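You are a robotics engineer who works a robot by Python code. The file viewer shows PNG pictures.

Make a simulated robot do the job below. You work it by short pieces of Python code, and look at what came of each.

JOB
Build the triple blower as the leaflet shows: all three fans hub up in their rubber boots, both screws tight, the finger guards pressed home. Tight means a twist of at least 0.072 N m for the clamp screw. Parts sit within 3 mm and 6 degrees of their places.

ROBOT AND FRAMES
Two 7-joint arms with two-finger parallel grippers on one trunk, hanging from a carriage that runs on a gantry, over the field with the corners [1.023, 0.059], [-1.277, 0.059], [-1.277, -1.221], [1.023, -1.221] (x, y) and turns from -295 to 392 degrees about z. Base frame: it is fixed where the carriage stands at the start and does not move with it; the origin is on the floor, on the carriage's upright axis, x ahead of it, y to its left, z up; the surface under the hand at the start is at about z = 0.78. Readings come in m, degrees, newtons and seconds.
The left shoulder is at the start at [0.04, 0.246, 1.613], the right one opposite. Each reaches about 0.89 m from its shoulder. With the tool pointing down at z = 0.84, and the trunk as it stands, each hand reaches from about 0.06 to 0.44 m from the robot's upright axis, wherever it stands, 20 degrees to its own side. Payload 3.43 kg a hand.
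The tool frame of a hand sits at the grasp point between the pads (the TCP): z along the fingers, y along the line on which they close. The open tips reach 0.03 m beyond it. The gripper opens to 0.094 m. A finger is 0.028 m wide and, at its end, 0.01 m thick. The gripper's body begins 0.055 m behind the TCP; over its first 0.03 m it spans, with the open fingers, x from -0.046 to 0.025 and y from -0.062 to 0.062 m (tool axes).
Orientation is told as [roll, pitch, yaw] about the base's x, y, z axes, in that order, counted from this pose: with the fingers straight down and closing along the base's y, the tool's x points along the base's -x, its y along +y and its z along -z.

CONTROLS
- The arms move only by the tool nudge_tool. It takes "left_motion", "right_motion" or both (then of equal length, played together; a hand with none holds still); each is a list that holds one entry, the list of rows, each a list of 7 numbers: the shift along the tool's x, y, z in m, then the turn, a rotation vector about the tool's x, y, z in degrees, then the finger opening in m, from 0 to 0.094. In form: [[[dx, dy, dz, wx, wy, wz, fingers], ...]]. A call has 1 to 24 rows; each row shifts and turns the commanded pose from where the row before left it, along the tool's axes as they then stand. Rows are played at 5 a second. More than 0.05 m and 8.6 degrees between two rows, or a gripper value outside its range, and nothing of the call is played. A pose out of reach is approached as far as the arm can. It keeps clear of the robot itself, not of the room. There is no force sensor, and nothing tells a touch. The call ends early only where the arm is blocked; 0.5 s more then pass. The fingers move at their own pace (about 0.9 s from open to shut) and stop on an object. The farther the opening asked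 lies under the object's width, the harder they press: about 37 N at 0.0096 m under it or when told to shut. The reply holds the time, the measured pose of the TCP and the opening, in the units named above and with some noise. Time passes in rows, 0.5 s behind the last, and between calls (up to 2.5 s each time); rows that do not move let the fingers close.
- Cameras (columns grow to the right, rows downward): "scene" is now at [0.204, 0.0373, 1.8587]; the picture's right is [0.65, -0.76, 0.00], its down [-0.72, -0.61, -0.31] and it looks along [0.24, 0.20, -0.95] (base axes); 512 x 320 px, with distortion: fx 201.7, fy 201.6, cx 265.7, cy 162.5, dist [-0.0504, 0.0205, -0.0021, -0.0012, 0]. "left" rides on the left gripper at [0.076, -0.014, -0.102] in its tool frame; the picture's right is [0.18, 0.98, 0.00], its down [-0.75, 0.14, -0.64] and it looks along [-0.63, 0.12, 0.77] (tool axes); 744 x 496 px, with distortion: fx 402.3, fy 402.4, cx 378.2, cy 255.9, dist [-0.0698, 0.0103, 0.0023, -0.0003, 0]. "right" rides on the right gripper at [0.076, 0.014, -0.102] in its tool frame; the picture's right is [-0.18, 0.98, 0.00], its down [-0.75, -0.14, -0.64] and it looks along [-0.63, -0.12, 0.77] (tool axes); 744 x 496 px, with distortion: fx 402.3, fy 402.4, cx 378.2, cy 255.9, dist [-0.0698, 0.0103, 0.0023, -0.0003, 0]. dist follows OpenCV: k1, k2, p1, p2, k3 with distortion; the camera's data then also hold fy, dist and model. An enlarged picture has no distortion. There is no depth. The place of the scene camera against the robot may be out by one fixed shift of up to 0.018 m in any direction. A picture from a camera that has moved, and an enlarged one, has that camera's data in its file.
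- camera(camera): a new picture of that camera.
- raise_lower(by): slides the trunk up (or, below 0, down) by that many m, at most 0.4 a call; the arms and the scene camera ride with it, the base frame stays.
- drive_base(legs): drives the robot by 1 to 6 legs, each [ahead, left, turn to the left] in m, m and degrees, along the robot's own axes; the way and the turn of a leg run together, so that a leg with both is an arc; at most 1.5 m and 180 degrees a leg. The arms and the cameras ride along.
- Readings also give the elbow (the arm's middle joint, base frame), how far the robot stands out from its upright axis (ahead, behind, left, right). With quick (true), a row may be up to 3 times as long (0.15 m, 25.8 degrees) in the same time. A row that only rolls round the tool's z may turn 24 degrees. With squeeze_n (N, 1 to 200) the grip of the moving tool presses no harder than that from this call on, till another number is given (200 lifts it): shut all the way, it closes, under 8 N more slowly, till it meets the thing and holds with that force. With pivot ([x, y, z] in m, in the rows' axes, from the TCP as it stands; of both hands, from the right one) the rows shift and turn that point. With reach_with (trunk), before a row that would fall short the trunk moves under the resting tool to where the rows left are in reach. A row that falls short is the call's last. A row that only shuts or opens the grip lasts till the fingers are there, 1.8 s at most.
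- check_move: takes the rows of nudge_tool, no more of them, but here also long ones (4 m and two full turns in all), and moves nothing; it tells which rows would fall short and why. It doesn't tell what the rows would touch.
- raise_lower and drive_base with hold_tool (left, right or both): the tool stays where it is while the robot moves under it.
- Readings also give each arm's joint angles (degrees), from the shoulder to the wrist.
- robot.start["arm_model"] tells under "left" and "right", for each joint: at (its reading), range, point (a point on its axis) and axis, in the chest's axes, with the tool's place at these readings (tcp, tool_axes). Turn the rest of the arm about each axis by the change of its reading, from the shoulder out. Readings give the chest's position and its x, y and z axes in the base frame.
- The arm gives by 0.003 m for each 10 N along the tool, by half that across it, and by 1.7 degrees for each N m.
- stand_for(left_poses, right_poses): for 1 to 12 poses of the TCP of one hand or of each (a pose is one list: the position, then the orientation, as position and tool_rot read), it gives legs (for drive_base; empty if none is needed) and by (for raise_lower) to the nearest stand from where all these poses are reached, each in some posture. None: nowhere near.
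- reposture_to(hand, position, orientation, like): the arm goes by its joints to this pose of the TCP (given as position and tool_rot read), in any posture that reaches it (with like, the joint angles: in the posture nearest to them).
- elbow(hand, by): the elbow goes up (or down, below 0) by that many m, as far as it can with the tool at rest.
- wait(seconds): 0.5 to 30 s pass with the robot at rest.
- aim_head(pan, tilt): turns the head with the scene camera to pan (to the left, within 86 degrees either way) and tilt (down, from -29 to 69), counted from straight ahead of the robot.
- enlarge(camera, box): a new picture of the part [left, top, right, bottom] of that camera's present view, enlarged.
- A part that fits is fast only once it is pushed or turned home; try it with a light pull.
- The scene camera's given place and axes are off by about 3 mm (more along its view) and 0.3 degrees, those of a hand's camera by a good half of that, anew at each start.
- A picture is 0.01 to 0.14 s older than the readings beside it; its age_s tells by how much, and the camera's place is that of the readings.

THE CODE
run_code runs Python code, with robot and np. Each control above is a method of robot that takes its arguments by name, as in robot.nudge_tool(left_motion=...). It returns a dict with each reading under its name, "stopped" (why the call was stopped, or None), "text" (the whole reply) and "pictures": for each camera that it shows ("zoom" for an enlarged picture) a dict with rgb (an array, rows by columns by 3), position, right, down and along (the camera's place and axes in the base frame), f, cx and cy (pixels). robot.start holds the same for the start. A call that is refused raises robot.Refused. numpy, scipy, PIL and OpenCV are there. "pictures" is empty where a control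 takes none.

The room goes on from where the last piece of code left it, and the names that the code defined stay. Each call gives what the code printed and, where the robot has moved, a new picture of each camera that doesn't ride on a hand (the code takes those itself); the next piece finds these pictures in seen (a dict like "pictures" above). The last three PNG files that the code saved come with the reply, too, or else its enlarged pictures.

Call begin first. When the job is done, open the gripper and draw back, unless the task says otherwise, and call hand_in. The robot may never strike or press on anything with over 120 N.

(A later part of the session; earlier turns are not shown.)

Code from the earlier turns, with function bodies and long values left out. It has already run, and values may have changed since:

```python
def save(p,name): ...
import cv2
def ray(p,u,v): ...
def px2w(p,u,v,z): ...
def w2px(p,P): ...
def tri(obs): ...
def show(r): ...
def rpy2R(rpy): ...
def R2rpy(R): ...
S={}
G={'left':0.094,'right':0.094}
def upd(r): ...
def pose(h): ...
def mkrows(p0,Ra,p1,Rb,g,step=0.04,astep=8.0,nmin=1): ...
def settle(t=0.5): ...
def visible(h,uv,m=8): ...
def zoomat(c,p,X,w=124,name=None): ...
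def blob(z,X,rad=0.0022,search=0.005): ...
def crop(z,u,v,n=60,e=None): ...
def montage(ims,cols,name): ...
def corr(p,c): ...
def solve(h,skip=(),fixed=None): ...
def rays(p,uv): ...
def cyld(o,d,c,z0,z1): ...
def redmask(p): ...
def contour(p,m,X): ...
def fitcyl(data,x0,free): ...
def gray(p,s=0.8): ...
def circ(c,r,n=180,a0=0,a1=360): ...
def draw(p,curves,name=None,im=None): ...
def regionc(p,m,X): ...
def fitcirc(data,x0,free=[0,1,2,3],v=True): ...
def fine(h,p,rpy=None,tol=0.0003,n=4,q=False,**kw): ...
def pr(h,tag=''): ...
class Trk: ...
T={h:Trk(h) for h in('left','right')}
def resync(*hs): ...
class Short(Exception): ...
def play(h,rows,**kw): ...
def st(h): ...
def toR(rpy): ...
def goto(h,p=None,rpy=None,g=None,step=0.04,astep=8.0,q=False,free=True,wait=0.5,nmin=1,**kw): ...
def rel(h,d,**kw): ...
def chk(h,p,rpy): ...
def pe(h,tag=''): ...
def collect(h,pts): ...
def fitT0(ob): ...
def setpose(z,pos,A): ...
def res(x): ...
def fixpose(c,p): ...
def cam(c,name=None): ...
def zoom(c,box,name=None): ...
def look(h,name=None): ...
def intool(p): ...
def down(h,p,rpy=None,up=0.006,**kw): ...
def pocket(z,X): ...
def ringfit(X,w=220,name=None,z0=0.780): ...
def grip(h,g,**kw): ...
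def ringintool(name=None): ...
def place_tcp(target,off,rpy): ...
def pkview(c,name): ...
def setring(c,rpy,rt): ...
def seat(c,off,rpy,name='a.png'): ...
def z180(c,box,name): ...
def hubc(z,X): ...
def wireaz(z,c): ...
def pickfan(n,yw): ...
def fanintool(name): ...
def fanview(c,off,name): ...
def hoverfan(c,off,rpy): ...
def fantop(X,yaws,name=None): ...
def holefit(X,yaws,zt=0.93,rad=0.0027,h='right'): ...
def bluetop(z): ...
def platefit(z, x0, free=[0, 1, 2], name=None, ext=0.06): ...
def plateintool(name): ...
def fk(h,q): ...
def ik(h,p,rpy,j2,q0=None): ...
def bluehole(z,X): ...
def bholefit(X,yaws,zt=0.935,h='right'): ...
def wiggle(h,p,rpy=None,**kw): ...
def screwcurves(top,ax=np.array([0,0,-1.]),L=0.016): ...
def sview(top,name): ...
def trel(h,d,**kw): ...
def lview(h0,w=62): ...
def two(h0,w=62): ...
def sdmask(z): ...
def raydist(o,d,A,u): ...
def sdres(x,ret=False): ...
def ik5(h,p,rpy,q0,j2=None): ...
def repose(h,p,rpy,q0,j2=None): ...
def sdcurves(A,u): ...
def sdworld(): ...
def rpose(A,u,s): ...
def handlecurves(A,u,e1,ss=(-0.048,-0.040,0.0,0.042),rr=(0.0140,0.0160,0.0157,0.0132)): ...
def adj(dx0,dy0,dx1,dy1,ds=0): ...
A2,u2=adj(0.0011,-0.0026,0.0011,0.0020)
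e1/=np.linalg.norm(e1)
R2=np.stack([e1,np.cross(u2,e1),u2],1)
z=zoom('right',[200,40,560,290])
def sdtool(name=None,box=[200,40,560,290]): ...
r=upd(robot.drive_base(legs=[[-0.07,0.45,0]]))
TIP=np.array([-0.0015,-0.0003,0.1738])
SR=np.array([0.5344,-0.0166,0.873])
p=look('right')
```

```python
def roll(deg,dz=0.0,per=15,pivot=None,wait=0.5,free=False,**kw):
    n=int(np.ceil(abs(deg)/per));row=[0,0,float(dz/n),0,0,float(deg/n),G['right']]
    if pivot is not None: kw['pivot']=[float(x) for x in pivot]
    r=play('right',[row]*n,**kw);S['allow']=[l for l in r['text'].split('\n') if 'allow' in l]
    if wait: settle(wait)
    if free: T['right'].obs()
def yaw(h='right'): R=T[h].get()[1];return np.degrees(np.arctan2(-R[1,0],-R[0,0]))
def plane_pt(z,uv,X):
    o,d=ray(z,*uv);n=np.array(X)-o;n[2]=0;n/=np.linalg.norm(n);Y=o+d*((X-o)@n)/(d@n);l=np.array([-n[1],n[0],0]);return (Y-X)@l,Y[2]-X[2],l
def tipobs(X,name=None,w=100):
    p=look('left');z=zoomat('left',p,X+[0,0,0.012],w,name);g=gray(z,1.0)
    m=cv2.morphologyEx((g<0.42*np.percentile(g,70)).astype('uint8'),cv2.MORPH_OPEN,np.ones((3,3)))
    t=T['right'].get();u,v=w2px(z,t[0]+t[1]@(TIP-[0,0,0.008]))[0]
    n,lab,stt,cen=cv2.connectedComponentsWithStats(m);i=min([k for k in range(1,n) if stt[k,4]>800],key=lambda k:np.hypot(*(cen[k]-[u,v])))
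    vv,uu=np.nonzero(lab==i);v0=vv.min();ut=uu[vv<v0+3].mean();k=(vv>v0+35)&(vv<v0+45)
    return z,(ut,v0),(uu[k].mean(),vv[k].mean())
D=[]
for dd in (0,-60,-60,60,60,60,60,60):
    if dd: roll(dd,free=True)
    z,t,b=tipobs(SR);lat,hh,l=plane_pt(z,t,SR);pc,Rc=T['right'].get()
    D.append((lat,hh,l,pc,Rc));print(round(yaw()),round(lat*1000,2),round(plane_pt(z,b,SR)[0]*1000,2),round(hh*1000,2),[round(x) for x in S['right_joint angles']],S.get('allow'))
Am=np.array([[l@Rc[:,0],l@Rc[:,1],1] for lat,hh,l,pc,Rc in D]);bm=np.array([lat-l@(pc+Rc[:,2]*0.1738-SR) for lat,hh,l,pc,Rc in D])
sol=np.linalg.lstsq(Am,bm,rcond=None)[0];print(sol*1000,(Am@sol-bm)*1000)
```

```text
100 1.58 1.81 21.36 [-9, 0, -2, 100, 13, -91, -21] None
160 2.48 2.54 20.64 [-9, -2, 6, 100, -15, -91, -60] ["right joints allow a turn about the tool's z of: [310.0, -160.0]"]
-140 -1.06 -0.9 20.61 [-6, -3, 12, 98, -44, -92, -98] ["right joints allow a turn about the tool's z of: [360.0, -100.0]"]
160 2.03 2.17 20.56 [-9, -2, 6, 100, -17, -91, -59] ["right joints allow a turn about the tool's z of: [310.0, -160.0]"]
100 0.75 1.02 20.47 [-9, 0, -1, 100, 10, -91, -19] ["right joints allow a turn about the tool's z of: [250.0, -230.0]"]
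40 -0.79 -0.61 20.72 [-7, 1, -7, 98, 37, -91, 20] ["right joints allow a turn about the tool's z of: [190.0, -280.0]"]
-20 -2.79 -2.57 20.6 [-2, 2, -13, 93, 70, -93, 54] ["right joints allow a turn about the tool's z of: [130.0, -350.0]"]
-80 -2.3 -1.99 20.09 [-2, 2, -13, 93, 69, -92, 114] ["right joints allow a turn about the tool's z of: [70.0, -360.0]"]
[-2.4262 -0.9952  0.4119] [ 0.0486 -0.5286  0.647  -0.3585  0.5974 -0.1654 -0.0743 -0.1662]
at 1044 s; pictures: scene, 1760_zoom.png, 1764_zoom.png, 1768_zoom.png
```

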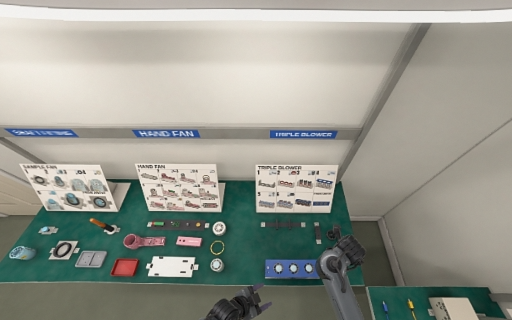

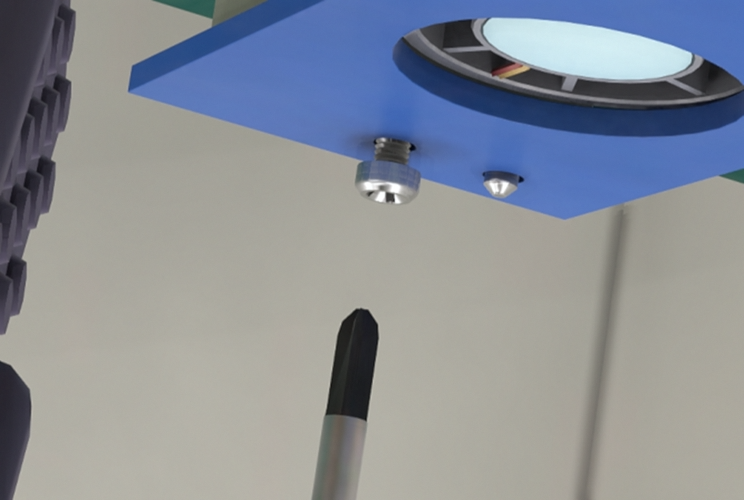

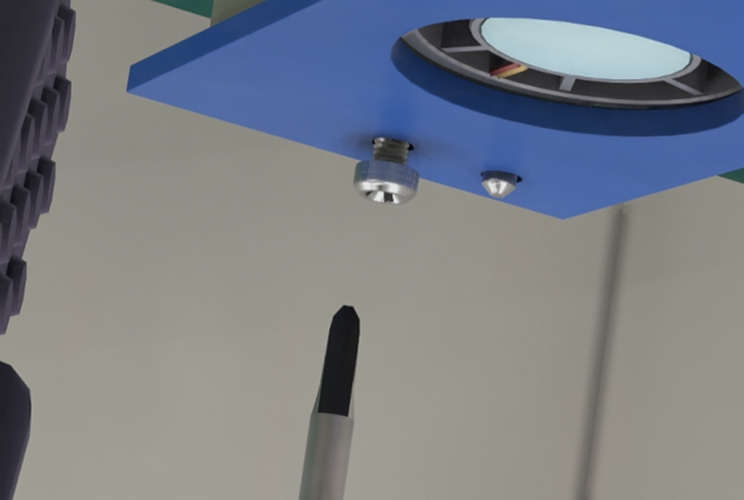

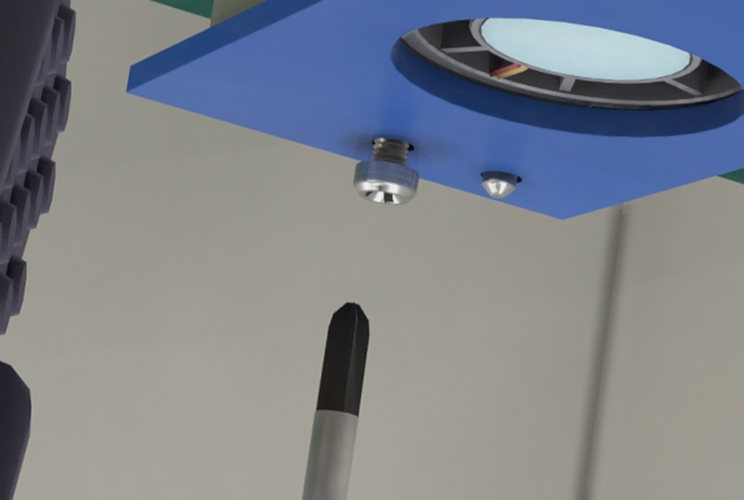

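```python
TIP=np.array([-0.0023,-0.0008,0.1738])
def ortho(z,c,half=0.007,n=280):
    t=np.linspace(-half,half,n);X,Y=np.meshgrid(t,-t);Pw=np.c_[X.ravel()+c[0],Y.ravel()+c[1],np.full(n*n,c[2])]
    uv=w2px(z,Pw).reshape(n,n,2).astype('float32');return cv2.remap(np.asarray(z['rgb']).astype('uint8'),uv[...,0],uv[...,1],cv2.INTER_CUBIC)
def tipto(X,yw,**kw): return goto('right',place_tcp(X,TIP,[0,0,yw]),[0,0,yw],**kw)
ims=[]
for dd in (-120,-90,-90):
    roll(dd,pivot=TIP,per=8,free=True) ; tipto(SR+[0,0,0.025],yaw(),q=True)
    p=look('right');z=zoomat('right',p,SR,124);im=ortho(z,SR)
    for a in (45,135): cv2.line(im,(int(140-130*np.cos(np.radians(a))),int(140+130*np.sin(np.radians(a)))),(int(140+130*np.cos(np.radians(a))),int(140-130*np.sin(np.radians(a)))),(255,255,0),1)
    ims.append(im);print(yaw(),S['allow'])
montage(ims,3,'m.png');st('right')
```

```text
39.9573083154905 ["right joints allow a turn about the tool's z of: [190.0, -290.0]"]
129.93157391222996 ["right joints allow a turn about the tool's z of: [270.0, -190.0]"]
-140.09432744148594 ["right joints allow a turn about the tool's z of: [360.0, -100.0]"]
right [ 0.5381 -0.0163  1.0714] [-0.1, 0.1, -140.3] w 0.0315 err [ 1.3 -0.5 -0.4] [ 0.1 -0.  -0.2] q [-2, -4, 17, 94, -66, -93, -80]
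at 1058 s; pictures: scene, m.png
```

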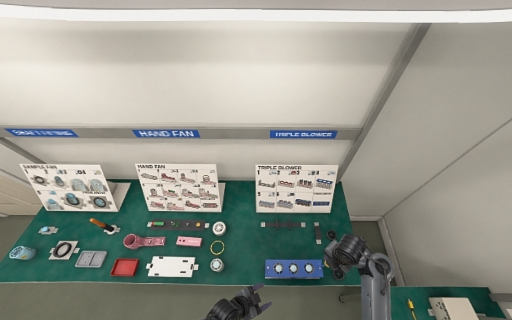

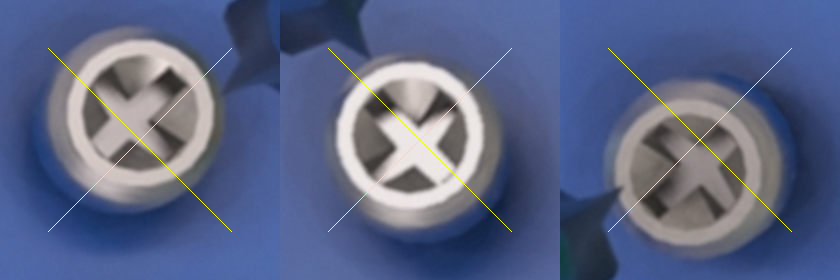

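```python
tipto(SR+[0,0,0.012],225.5,step=0.003,q=True);tipto(SR+[0,0,0.003],225.5,step=0.0015)
def both(X,wl=62,a='a.png',b='b.png'):
    pc,Rc=T['right'].get();tp=pc+Rc@TIP
    p=look('right');zr=zoomat('right',p,X,62);draw(zr,[circ(X,0.0046),circ(tp+[0,0,0.004],0.00275)],a)
    p=look('left');zl=zoomat('left',p,X+[0,0,0.002],wl);draw(zl,[np.array([X-[0,0,0.012],X+[0,0,0.02]])],b);return zr,zl
zr,zl=both(SR)
```

```text
right [ 0.5362 -0.0153  1.0489] [0.1, 0.1, -134.6] w 0.0315 err [-0.4  0.2 -0.9] [-0.  -0.1 -0.1] q [-2, 3, 10, 90, -65, -87, -80]
at 1062 s; pictures: scene, a.png, b.png
```

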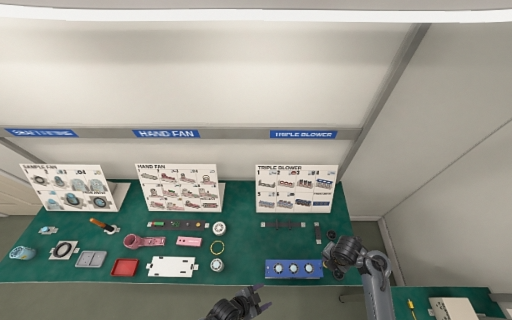

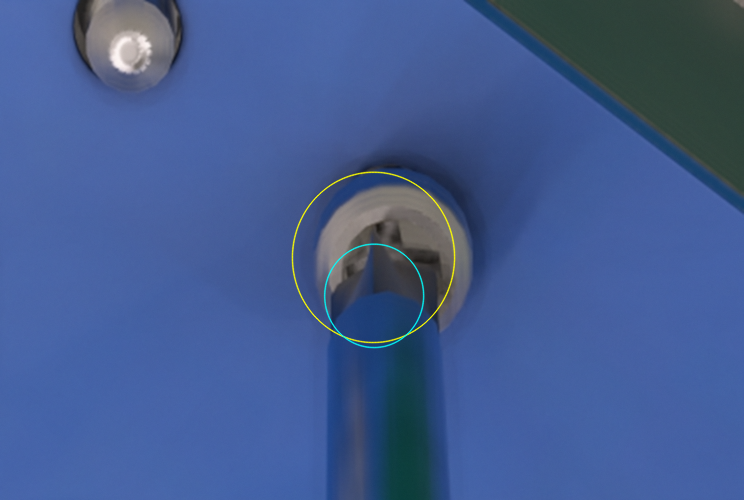

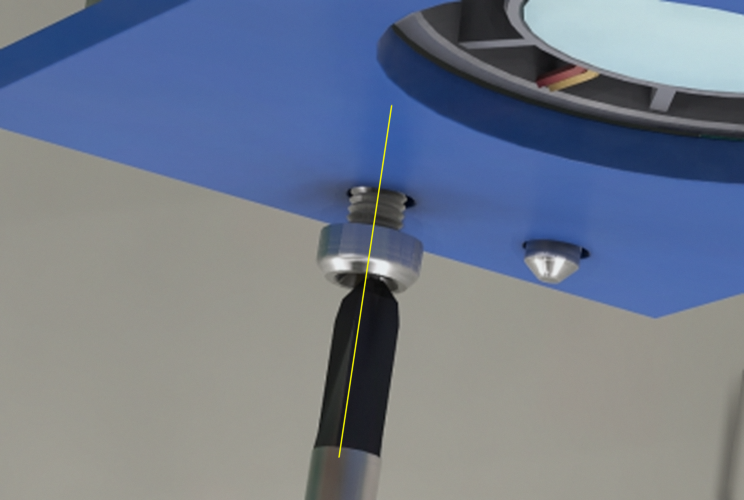

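```python
def lv(X,w=62):
    p=look('left');return zoomat('left',p,X+[0,0,0.002],w)
def shot(X,txt=''):
    im=np.ascontiguousarray(lv(X)['rgb'][::-1,::-1][10:370,250:500]).astype('uint8');cv2.putText(im,str(txt),(4,350),0,0.5,(255,255,0),1);return im
ims=[shot(SR,0)]
rel('right',[0.0002,-0.0004,-0.002],step=0.0007,free=False);ims.append(shot(SR,2))
rel('right',[0,0,-0.0012],step=0.0007,free=False);ims.append(shot(SR,3.2))
rel('right',[0,0,-0.0012],step=0.0007,free=False);ims.append(shot(SR,4.4))
montage(ims,4,'m.png');print(T['right'].get()[0])
```

```text
right [ 0.5366 -0.0163  1.0479] [0.1, 0.1, -134.6] w 0.0315 err [-0.2 -0.4  0.1] [-0.  -0.1 -0.1] q [-2, 3, 10, 90, -65, -86, -80]
right [ 0.5366 -0.0172  1.0472] [0.0, 0.0, -134.6] w 0.0315 err [-0.2 -1.3  0.6] [-0.   0.  -0.1] q [-2, 3, 10, 90, -65, -86, -80]
right [ 0.5365 -0.0168  1.0472] [0.2, -0.1, -134.6] w 0.0315 err [-0.3 -0.9  1.8] [-0.2 -0.1 -0.1] q [-2, 3, 10, 90, -65, -86, -80]
[ 0.5368 -0.0159  1.0454]
at 1066 s; pictures: scene, m.png
```

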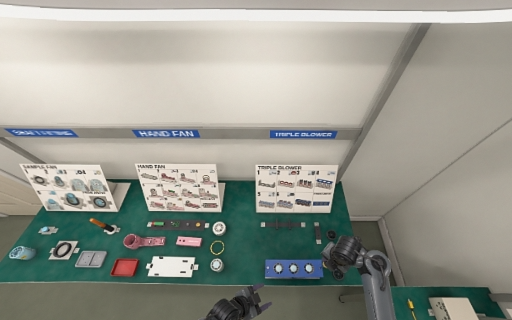

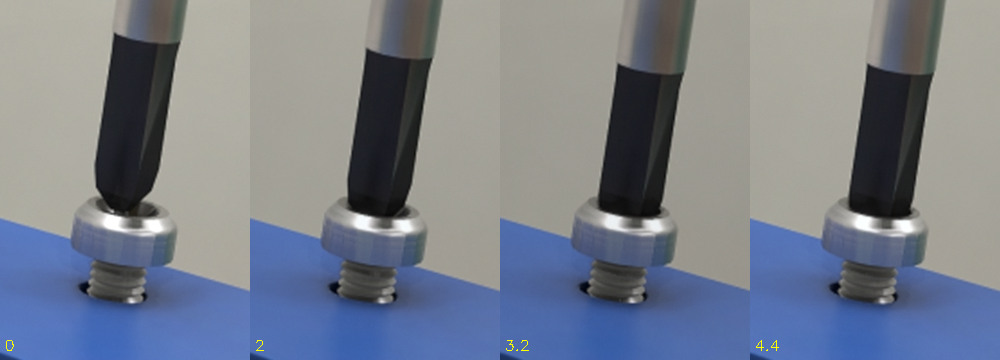

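```python
ims=[]
rel('right',[0,0,-0.0005],free=False,q=True)
for i in range(3):
    roll(90,dz=0.0002,per=8,pivot=TIP);st('right');ims.append(shot(SR,round(yaw())))
montage(ims,3,'m.png');sdtool('a.png');
```

```text
right [ 0.5364 -0.0185  1.0459] [0.1, 0.0, 135.5] w 0.0315 err [0.7 0.7 1.2] [-0.1  0.1  0. ] q [-8, 0, 6, 96, -22, -88, -29]
right [ 0.5336 -0.0177  1.0469] [0.1, -0.1, 45.4] w 0.0315 err [1.2 0.4 2.4] [ 0.1  0.  -0.1] q [-8, 0, -3, 96, 21, -88, 26]
right [ 0.5339 -0.014   1.0455] [0.0, 0.0, -44.7] w 0.0315 err [0.4 0.8 1.2] [-0.   0.  -0.2] q [-2, -4, -6, 90, 65, -86, 76]
at 1077 s; pictures: scene, m.png, a.png
```

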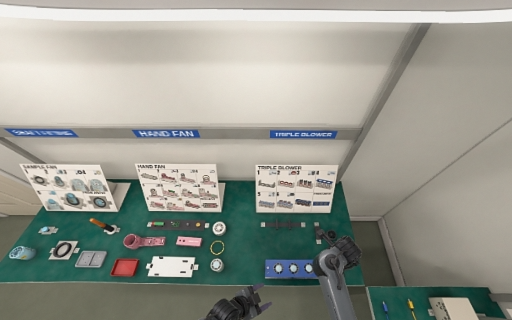

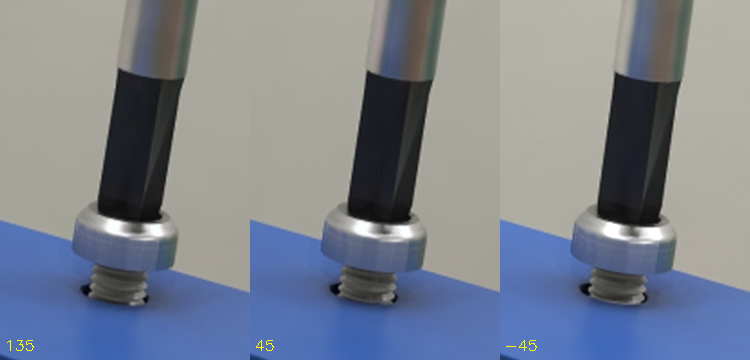

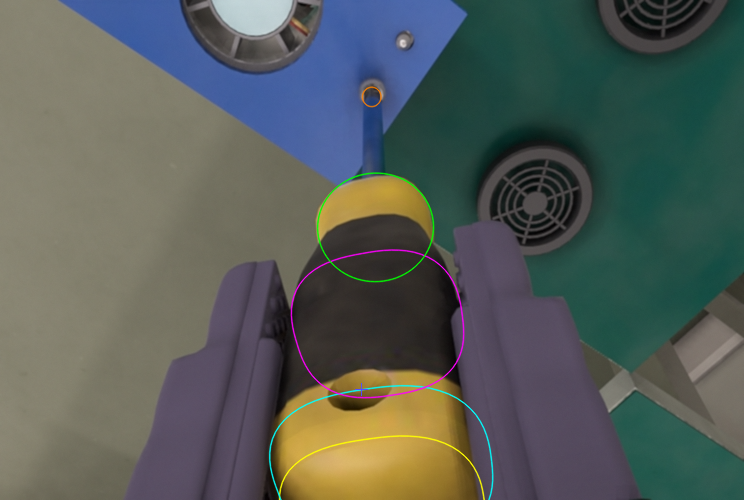

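```python
def metr(X):
    z=lv(X);im=np.asarray(z['rgb']).astype(float)[::-1,::-1];g=cv2.GaussianBlur(im.mean(2),(0,0),1.0)
    m=cv2.morphologyEx((g<52).astype('uint8'),cv2.MORPH_OPEN,np.ones((9,9)));m[:,:280]=0;m[:,480:]=0
    n,lab,stt,cen=cv2.connectedComponentsWithStats(m);i=1+np.argmax(stt[1:,3]);vv,uu=np.nonzero(lab==i)
    uc=int(np.median(uu[vv<vv.min()+30]));top=np.mean([vv[uu==k].min() for k in range(uc-8,uc+9)])
    k=(vv>top+60)&(vv<top+80)
    return round(float(top),1),round(float(uu[k].mean()),1)
def reseat(X,back=270,lift=0.007):
    rel('right',[0,0,lift],step=0.002,q=True,free=False)
    roll(-back,per=8,pivot=TIP)
    rel('right',[0,0,-(lift-0.0045)],step=0.0015,q=True,free=False)
    rel('right',[0,0,-0.0045],step=0.0007,q=True,free=False)
ims=[];print('end',metr(SR))
reseat(SR);print('seated',metr(SR));st('right');ims.append(shot(SR,'seat'))
roll(270,dz=0.00065,per=8,pivot=TIP);print('end',metr(SR));st('right');ims.append(shot(SR,'end'))
reseat(SR);print('seated',metr(SR));st('right');ims.append(shot(SR,'seat'))
montage(ims,3,'m.png')
```

```text
end (90.7, 385.4)
seated (88.8, 386.8)
right [ 0.5371 -0.0147  1.047 ] [0.0, -0.3, -134.9] w 0.0315 err [0.3 1.2 2.7] [-0.2  0.2 -0.4] q [-2, 3, 10, 90, -62, -86, -83]
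end (96.2, 381.2)
right [ 0.5326 -0.0128  1.0454] [0.0, -0.3, -44.3] w 0.0315 err [-0.9  2.   1.8] [-0.2 -0.2  0.2] q [-1, -4, -6, 89, 68, -85, 73]
seated (96.5, 383.6)
right [ 0.5369 -0.0154  1.0462] [0.1, 0.0, -134.5] w 0.0313 err [0.1 0.5 2.6] [-0.1 -0.1  0. ] q [-3, 3, 10, 91, -59, -86, -86]
at 1111 s; pictures: scene, m.png
```

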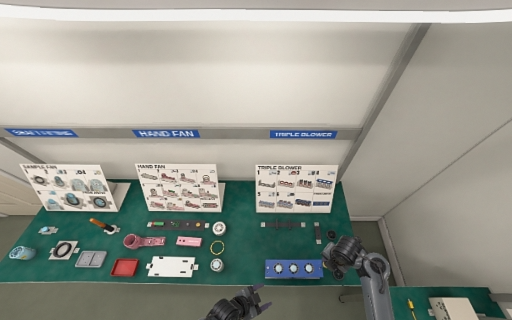

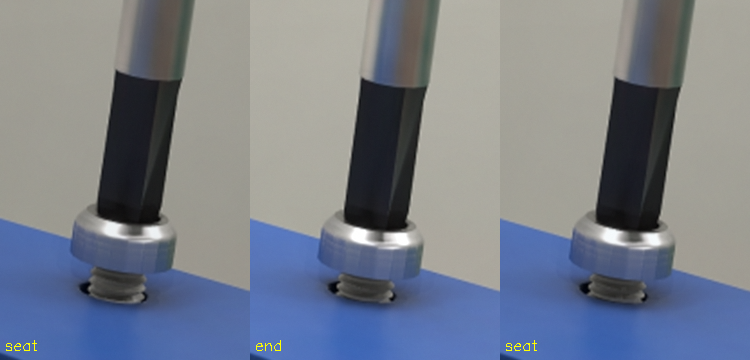

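```python
def stroke(X,n,ims,dz=0.0006):
    for i in range(n):
        roll(270,dz=dz,per=8,pivot=TIP);e=metr(X);print('end',e,T['right'].err()[0].round(1));ims.append(shot(X,'end'))
        reseat(X);s_=metr(X);print('seated',s_)
        if e[0]-s_[0]>5: print('NOT SEATED');ims.append(shot(X,'bad'));break
ims=[];stroke(SR,2,ims);ims.append(shot(SR,'seat'));montage(ims,3,'m.png')
```

```text
end (102.3, 381.7) [0.8 0.8 2.6]
seated (98.1, 382.6)
end (95.1, 380.1) [-0.3  1.5  3.3]
seated (91.8, 389.0)
at 1154 s; pictures: scene, m.png
```

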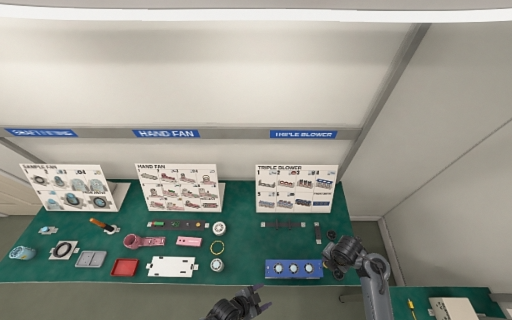

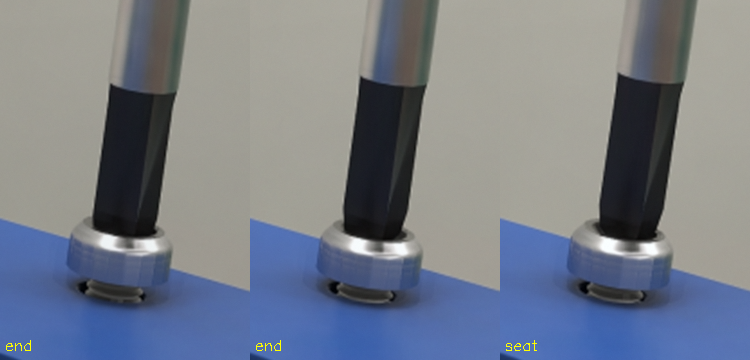

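```python
st('right');zr,zl=both(SR,a='a.png',b='b.png')
ZSEAT=T['right'].get()[0].copy()
rel('right',[0,0,0.025],step=0.003,free=False)
def slots(X,name,angs=(45,135)):
    p=look('right');z=zoomat('right',p,X,124);im=ortho(z,X,n=420)
    for a in angs: cv2.line(im,(int(210-200*np.cos(np.radians(a))),int(210+200*np.sin(np.radians(a)))),(int(210+200*np.cos(np.radians(a))),int(210-200*np.sin(np.radians(a)))),(255,255,0),1)
    t=sdtool(None,[320,40,444,123]);t=draw(t,handlecurves(np.array([0,0,0.022]),np.array([0,0,1.]),np.array([1.,0,0])))[40:460,160:580]
    montage([im,t],2,name)
slots(SR,'c.png');print(tipobs(SR,'tmp.jpg')[1:], plane_pt(*tipobs(SR,'tmp.jpg')[:2],SR),T['right'].get()[0][2]-0.1738-SR[2])
```

```text
right [ 0.5368 -0.0144  1.0466] [0.0, 0.0, -134.7] w 0.0313 err [0.  1.5 4.2] [-0.   0.  -0.2] q [-3, 2, 10, 91, -58, -87, -87]
right [ 0.5366 -0.0138  1.0709] [0.0, 0.0, -134.7] w 0.0313 err [-0.2  2.1  3.5] [-0.   0.  -0.2] q [-3, -4, 17, 95, -62, -93, -90]
((np.float64(359.97058823529414), np.int64(343)), (np.float64(355.0), np.float64(383.0))) (np.float64(-0.00017062401067867544), np.float64(0.025525726177993424), array([-0.4396,  0.8982,  0.    ])) 0.02060534065391595
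at 1156 s; pictures: scene, a.png, b.png, c.png
```

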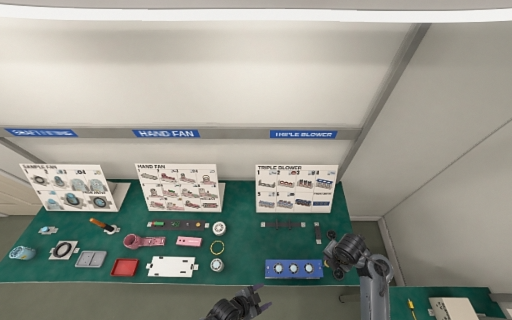

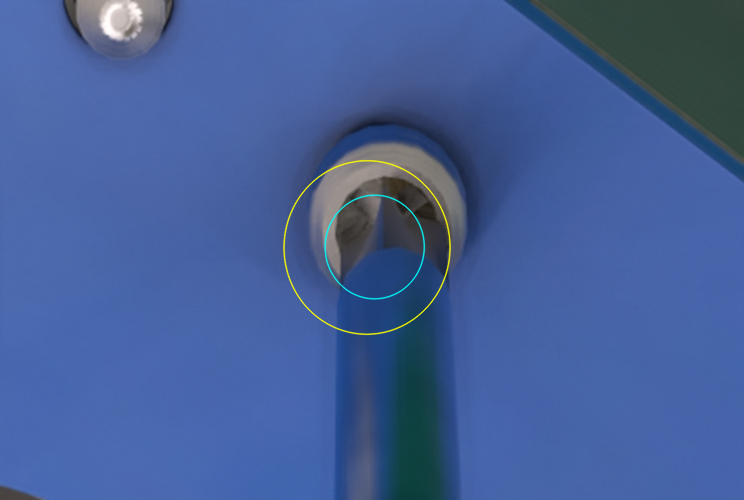

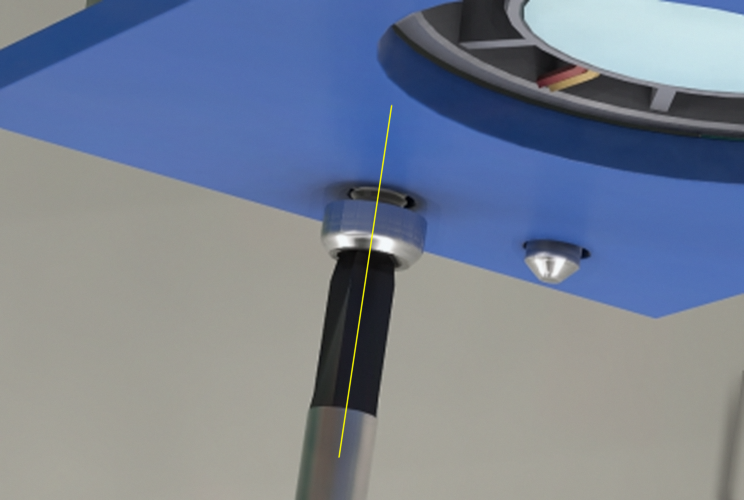

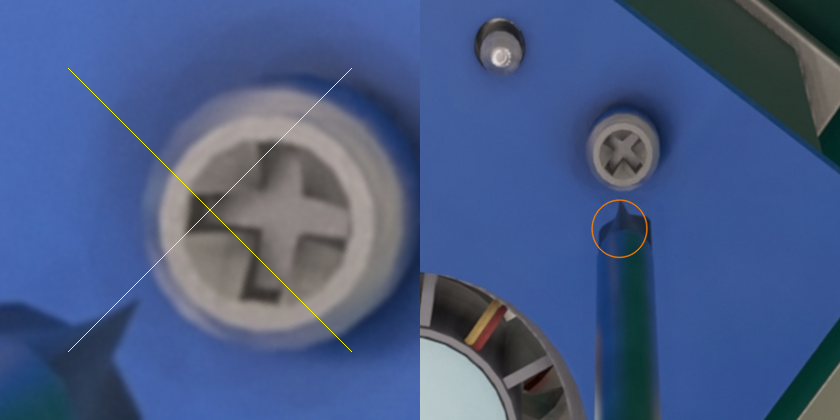

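```python
def tiph(X):
    z,t,b=tipobs(X,'tmp.jpg');lat,hh,l=plane_pt(z,t,X);pc,Rc=T['right'].get();tp=pc+Rc@TIP
    return 'lat %.2f h %.2f | minus cmd: lat %.2f h %.2f'%(lat*1000,hh*1000,(lat-(tp-X)@l)*1000,(hh-(tp-X)[2])*1000),T['right'].err()[0].round(1)
print(tiph(SR))
for i in range(2):
    roll(270,dz=0.0006,per=8,pivot=TIP);print(tiph(SR))
    rel('right',[0,0,0.007],step=0.002,q=True,free=False);roll(-270,per=8,pivot=TIP)
    rel('right',[0,0,-0.0025],step=0.0015,q=True,free=False);rel('right',[0,0,-0.0045],step=0.0007,q=True,free=False);print(tiph(SR))
print(S['text'])
```

```text
('lat -0.17 h 25.53 | minus cmd: lat 0.26 h 4.92', array([-0.2,  2.1,  3.5]))
('lat 0.19 h 25.90 | minus cmd: lat 0.63 h 5.90', array([0.9, 1.3, 4.4]))
('lat -0.38 h 24.69 | minus cmd: lat 0.05 h 4.69', array([0.3, 1.2, 3.2]))
('lat 0.44 h 24.57 | minus cmd: lat 0.87 h 5.16', array([0.9, 0. , 5.6]))
('lat -0.62 h 25.16 | minus cmd: lat -0.18 h 5.76', array([-0.3,  0.2,  4.1]))
7.40 times; it has an f, cx and cy of its own
at 1199 s; pictures: scene, 1935_zoom.png, 1940_zoom.png, 1951_zoom.png
```

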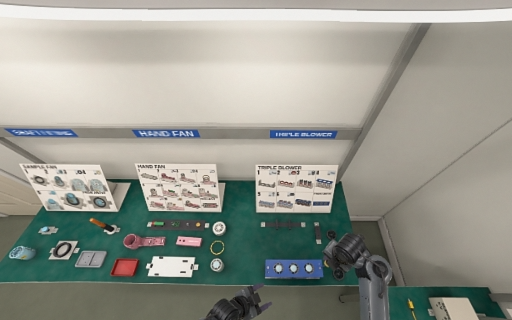

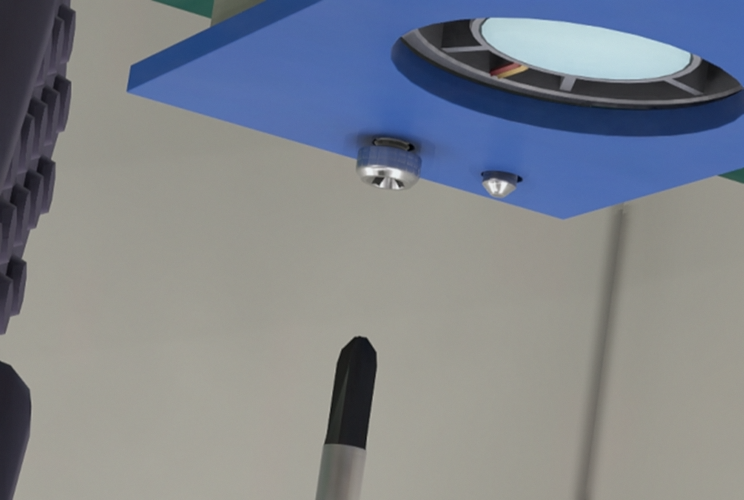

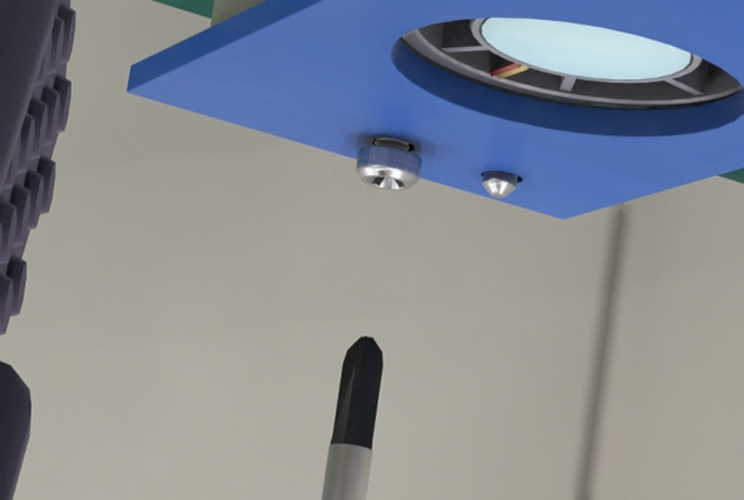

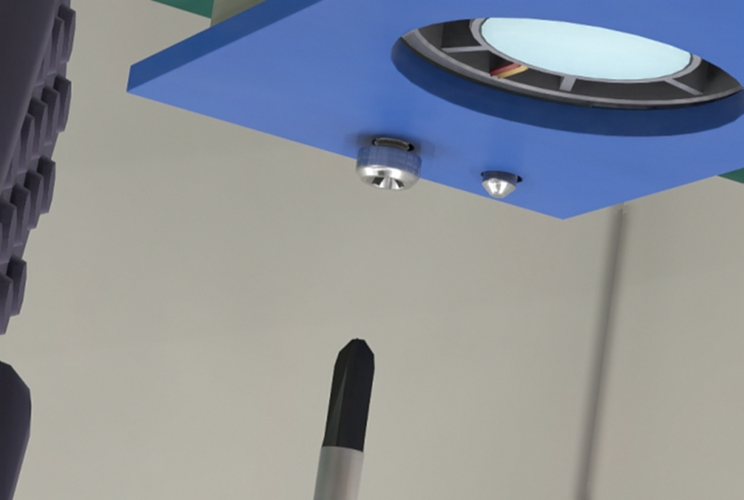

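```python
def shiftT(h,d):
    t=T[h];t.p0=t.p0+d;t.log=[(a,b,p+d,R) for a,b,p,R in t.log]
H0=0.0006
def rezero(X):
    z,t,b=tipobs(X,'tmp.jpg');lat,hh,l=plane_pt(z,t,X);pc,Rc=T['right'].get();tp=pc+Rc@TIP
    d=hh-(tp-X)[2]-H0;shiftT('right',np.array([0,0,d]));return round(d*1000,1),round((lat-(tp-X)@l)*1000,1)
print(rezero(SR))
shiftT('right',np.array([0.0002,0.0006,0]))
tipto(SR+[0,0,0.010],263.5,step=0.002)
print(rezero(SR))
tipto(SR+[0,0,0.002],263.5,step=0.001,free=False)
zr,zl=both(SR)
```

```text
(np.float64(5.2), np.float64(-0.2))
right [ 0.5346 -0.014   1.0565] [0.0, -0.1, -96.3] w 0.0313 err [-0.8  0.4 -0.3] [-0.1  0.   0.2] q [-1, 1, 12, 91, -68, -89, -118]
(np.float64(-0.3), np.float64(0.1))
right [ 0.5351 -0.0138  1.0484] [0.0, -0.1, -96.3] w 0.0313 err [-0.4  0.6 -0.4] [-0.1  0.   0.2] q [-2, 3, 10, 90, -66, -87, -117]
at 1204 s; pictures: scene, a.png, b.png
```

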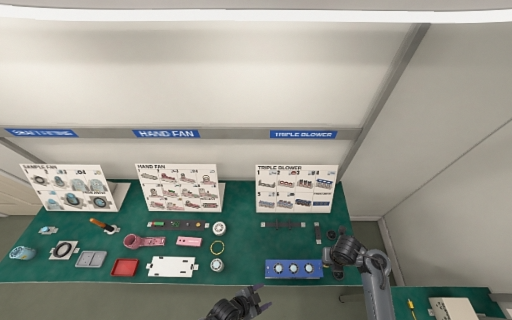

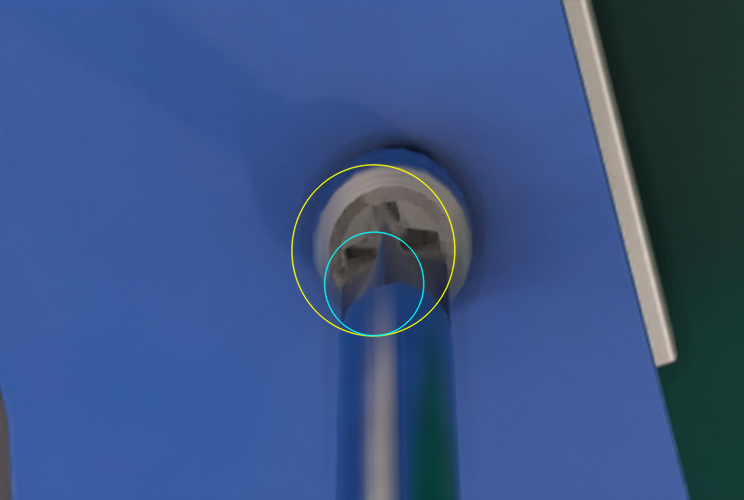

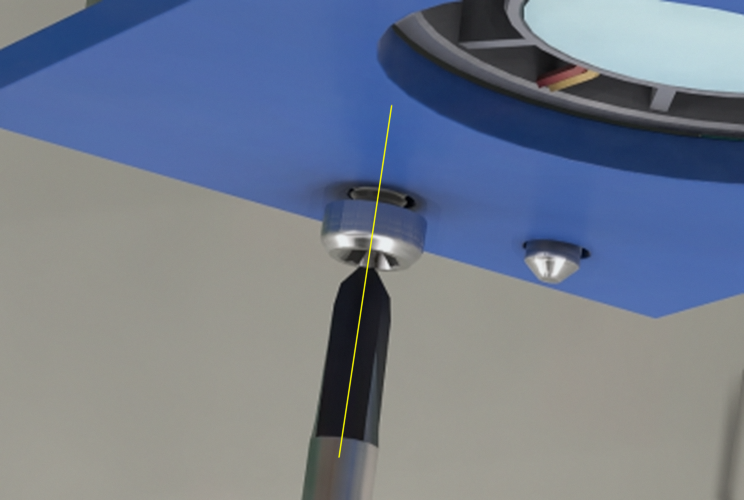

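```python
ims=[]
rel('right',[0,0,-0.007],step=0.0008,free=False);print(metr(SR));ims.append(shot(SR,'seat'))
for i in range(4):
    roll(90,dz=0.0002,per=8,pivot=TIP);print(round(yaw()),metr(SR),T['right'].err()[0].round(1));ims.append(shot(SR,round(yaw())))
montage(ims,5,'m.png')
```

```text
right [ 0.5355 -0.013   1.0438] [-0.1, -0.6, -96.2] w 0.0313 err [0.  1.4 2. ] [-0.6  0.2  0.3] q [-1, 4, 9, 88, -66, -86, -117]
(107.9, 390.5)
174 (114.2, 392.7) [ 0.8 -0.7  3.6]
84 (115.1, 385.9) [-0.1 -0.8  3.2]
-6 (117.1, 389.6) [1.3 1.5 3. ]
-96 (118.4, 388.8) [-1.4  2.4  3. ]
at 1220 s; pictures: scene, m.png
```

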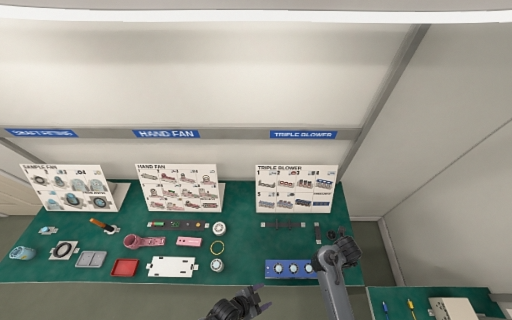

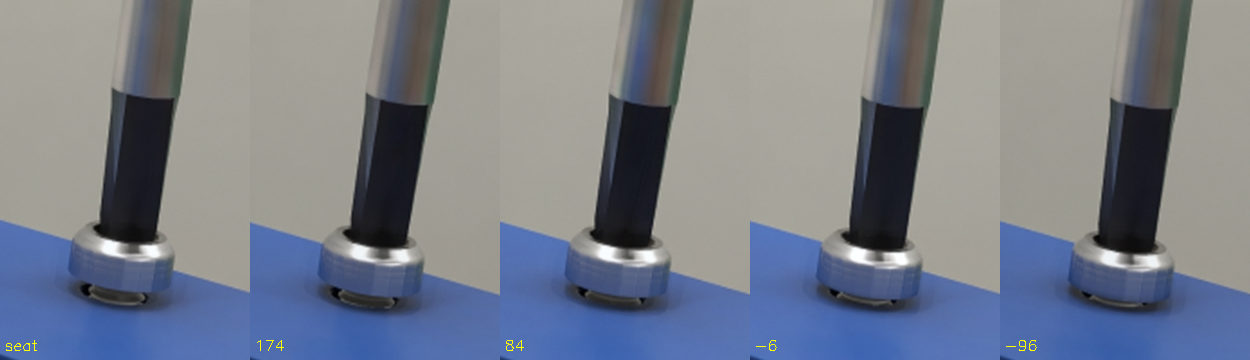

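```python
def holepos(name=None):
    z=intool(zoom('right',[315,188,439,271],name or 'tmp.jpg'));a=cv2.GaussianBlur(np.asarray(z['rgb']).astype(float),(0,0),1.5);return z,a
z0,a0=holepos('a.png')
def hmatch(ref=None):
    ref=a0 if ref is None else ref
    z,a=holepos()
    def ed(a):
        g=np.log(a[...,0]+8);return np.hypot(cv2.Sobel(g,cv2.CV_64F,1,0),cv2.Sobel(g,cv2.CV_64F,0,1)).astype('float32')
    t=ed(ref)[160:330,220:440];r=cv2.matchTemplate(ed(a),t,cv2.TM_CCOEFF_NORMED);j,i=np.unravel_index(r.argmax(),r.shape)
    def sub(v): return 0.5*(v[0]-v[2])/(v[0]-2*v[1]+v[2])
    return round(i-220+sub(r[j,i-1:i+2]),1),round(j-160+sub(r[j-1:j+2,i]),1),round(float(r.max()),2)
print(hmatch())
```

```text
(np.float64(-0.0), np.float64(0.0), 1.0)
at 1220 s; pictures: a.png
```

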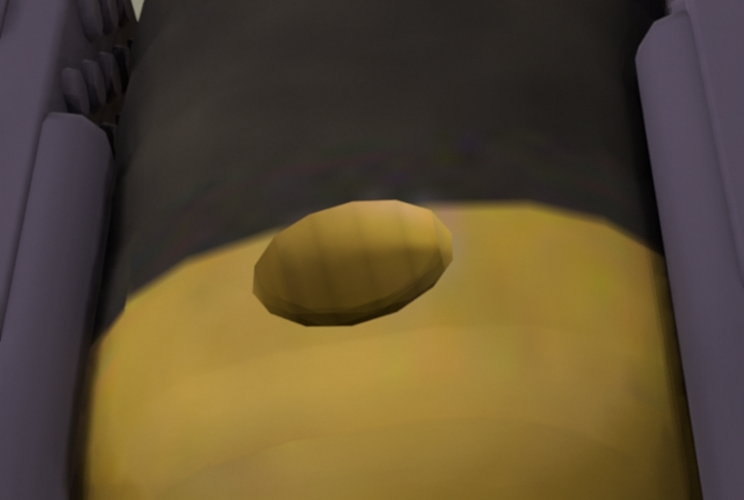

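```python
for F in (20,12,9,7,5.5,4.5):
    play('right',[[0,0,0,0,0,0,0.0]],squeeze_n=F);settle(1.0)
    m=hmatch();print(F,[float(x) for x in m],S['right_grip_width'],T['right'].err()[0].round(1),metr(SR))
    if abs(m[1])>14: break
```

```text
20 [-0.0, -0.0, 1.0] 0.0315 [-1.2  2.3  3. ] (117.8, 388.0)
12 [0.1, -0.1, 1.0] 0.0316 [-1.1  2.3  3. ] (117.8, 387.7)
9 [0.0, -0.1, 1.0] 0.0316 [-1.2  2.3  3. ] (117.8, 387.8)
7 [-0.1, -0.4, 0.98] 0.032 [-1.   2.2  3. ] (117.7, 387.9)
5.5 [0.9, -0.6, 0.99] 0.032 [-1.1  2.2  3. ] (117.3, 387.3)
4.5 [1.3, 1.0, 0.99] 0.0321 [-1.2  2.1  2.8] (117.9, 388.0)
at 1229 s; pictures: scene, 2023_zoom.png, 2026_zoom.png, 2028_zoom.png
```

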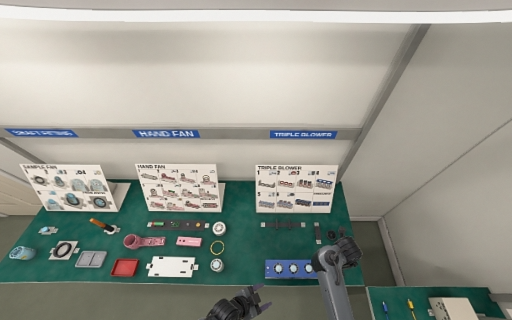

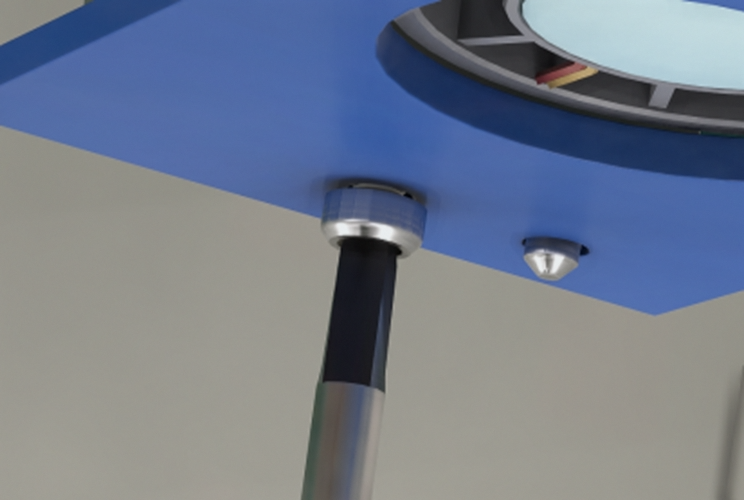

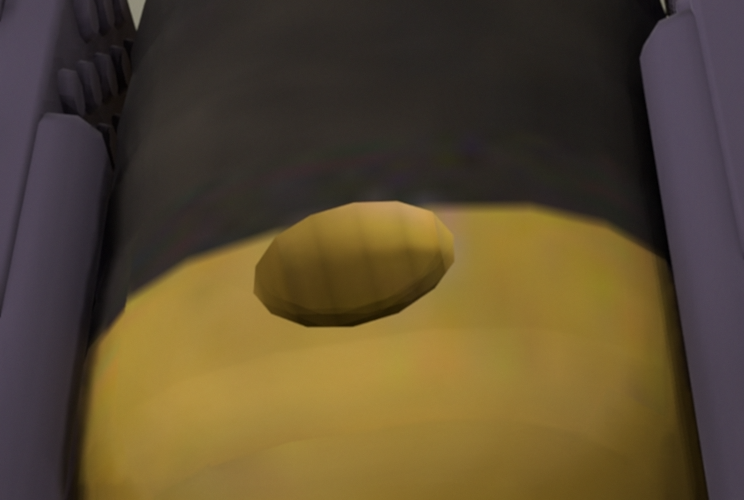

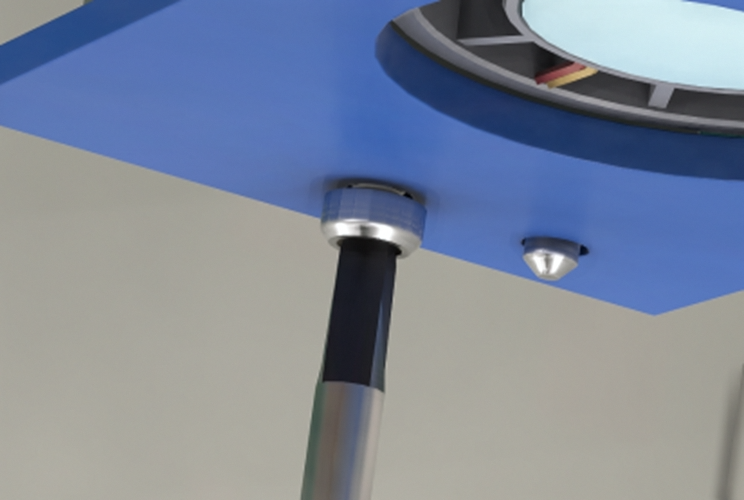

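```python
for F in (3.8,3.2,2.6,2.0):
    play('right',[[0,0,0,0,0,0,0.0]],squeeze_n=F);settle(1.0)
    m=hmatch();print(F,[float(x) for x in m],S['right_grip_width'],T['right'].err()[0].round(1),metr(SR))
    if abs(m[1])>22: break
play('right',[[0,0,0,0,0,0,0.0]],squeeze_n=20);settle(1.0);print(hmatch());holepos('a.png');
```

```text
3.8 [2.0, 1.3, 0.98] 0.032 [-1.3  2.1  2.8] (117.9, 388.1)
3.2 [1.4, 1.6, 0.97] 0.032 [-1.2  2.1  2.8] (117.7, 388.0)
2.6 [1.6, 1.7, 0.98] 0.032 [-1.3  2.1  2.8] (117.6, 387.6)
2.0 [1.8, 1.8, 0.99] 0.032 [-1.2  2.1  2.8] (117.6, 387.5)
(np.float64(1.7), np.float64(2.0), 0.99)
at 1236 s; pictures: scene, a.png
```

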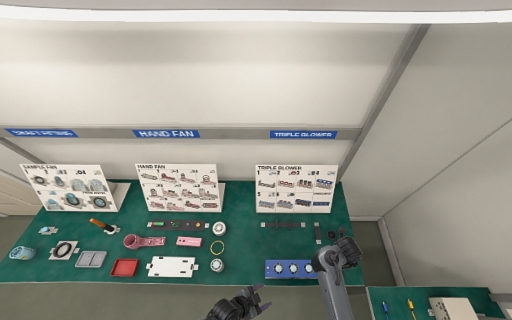

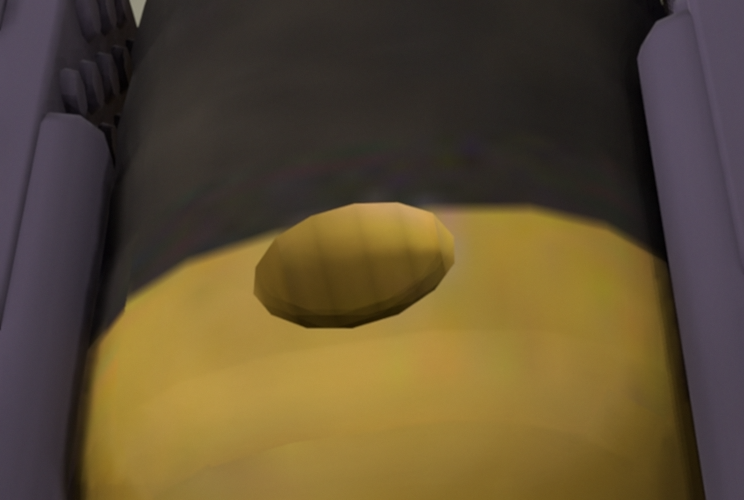

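```python
play('right',[[0,0,0,0,0,0,0.0]],squeeze_n=4);settle(1.0)
for i in range(7):
    rel('right',[0,0,-0.001],q=True,free=False,nmin=2)
    m=hmatch();print(i+1,[float(x) for x in m],S['right_grip_width'],T['right'].err()[0].round(1),S['right_position'][2],metr(SR))
    if m[1]>22: break
```

```text
1 [2.9, 5.9, 0.98] 0.0319 [1.6 0.1 3.5] 1.0435 (117.9, 387.9)
2 [4.3, 31.0, 0.73] 0.0319 [0.2 0.1 3.5] 1.0425 (119.0, 387.7)
at 1240 s; pictures: scene, 2061_zoom.png, 2064_zoom.png, 2066_zoom.png
```

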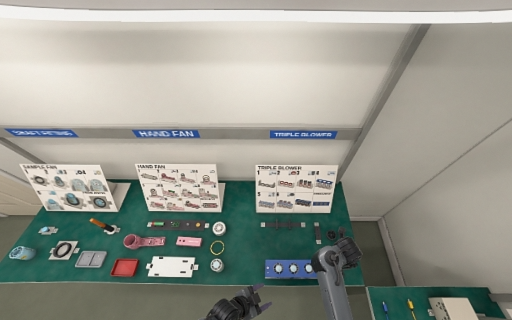

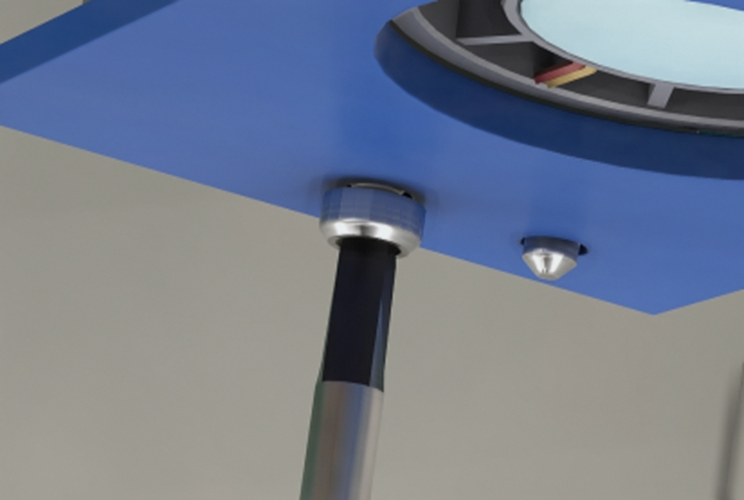

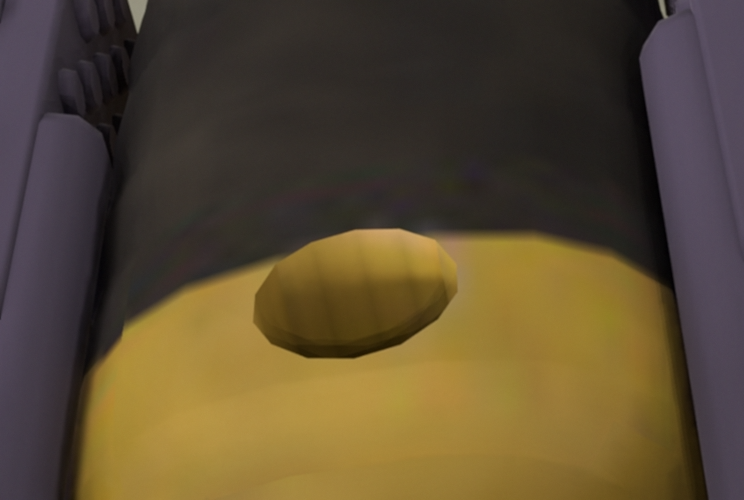

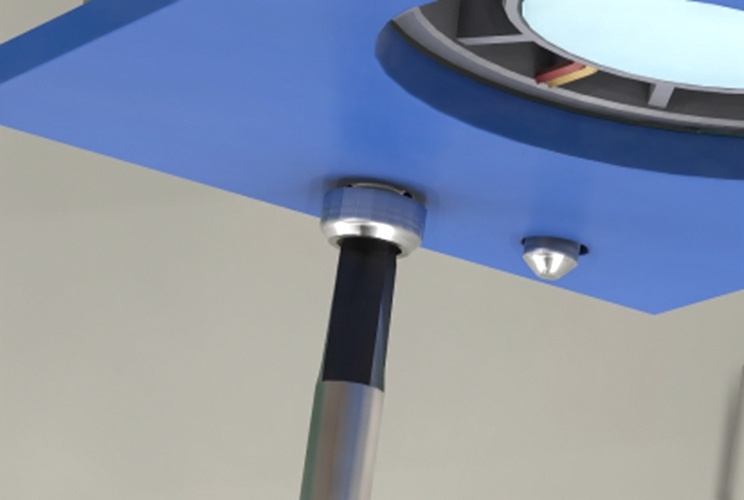

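```python
play('right',[[0,0,0,0,0,0,0.0]],squeeze_n=25);settle(1.0)
TIP=np.array([-0.0023,-0.0008,0.1717])
rel('right',[0,0,0.018],step=0.002,free=False)
print(rezero(SR))
roll(-360,per=8,pivot=TIP);tipto(SR+[0,0,0.010],263.5,step=0.002,free=False);print(rezero(SR))
slots(SR-[0,0,0.003],'c.png',(85,175))
tipto(SR+[0,0,0.001],263.5,step=0.001,free=False)
zr,zl=both(SR-[0,0,0.003]);print(hmatch())
```

```text
right [ 0.5363 -0.0129  1.0577] [-0.2, -0.2, -96.4] w 0.0315 err [0.8 1.5 0.7] [-0.2  0.2  0.1] q [-1, -1, -10, 90, 69, -90, 127]
(np.float64(1.5), np.float64(-0.4))
right [ 0.5357 -0.0147  1.0533] [0.1, -0.1, -96.6] w 0.0315 err [ 0.2 -0.3 -1.4] [-0.1 -0.1 -0.1] q [-1, 2, 12, 90, -70, -88, -115]
(np.float64(0.2), np.float64(-0.8))
right [ 0.5352 -0.0121  1.044 ] [0.1, -0.1, -96.6] w 0.0315 err [-0.3  2.3 -1.7] [-0.1 -0.1 -0.1] q [-1, 4, 8, 88, -67, -85, -114]
(np.float64(4.7), np.float64(32.2), 0.69)
at 1259 s; pictures: scene, c.png, a.png, b.png
```

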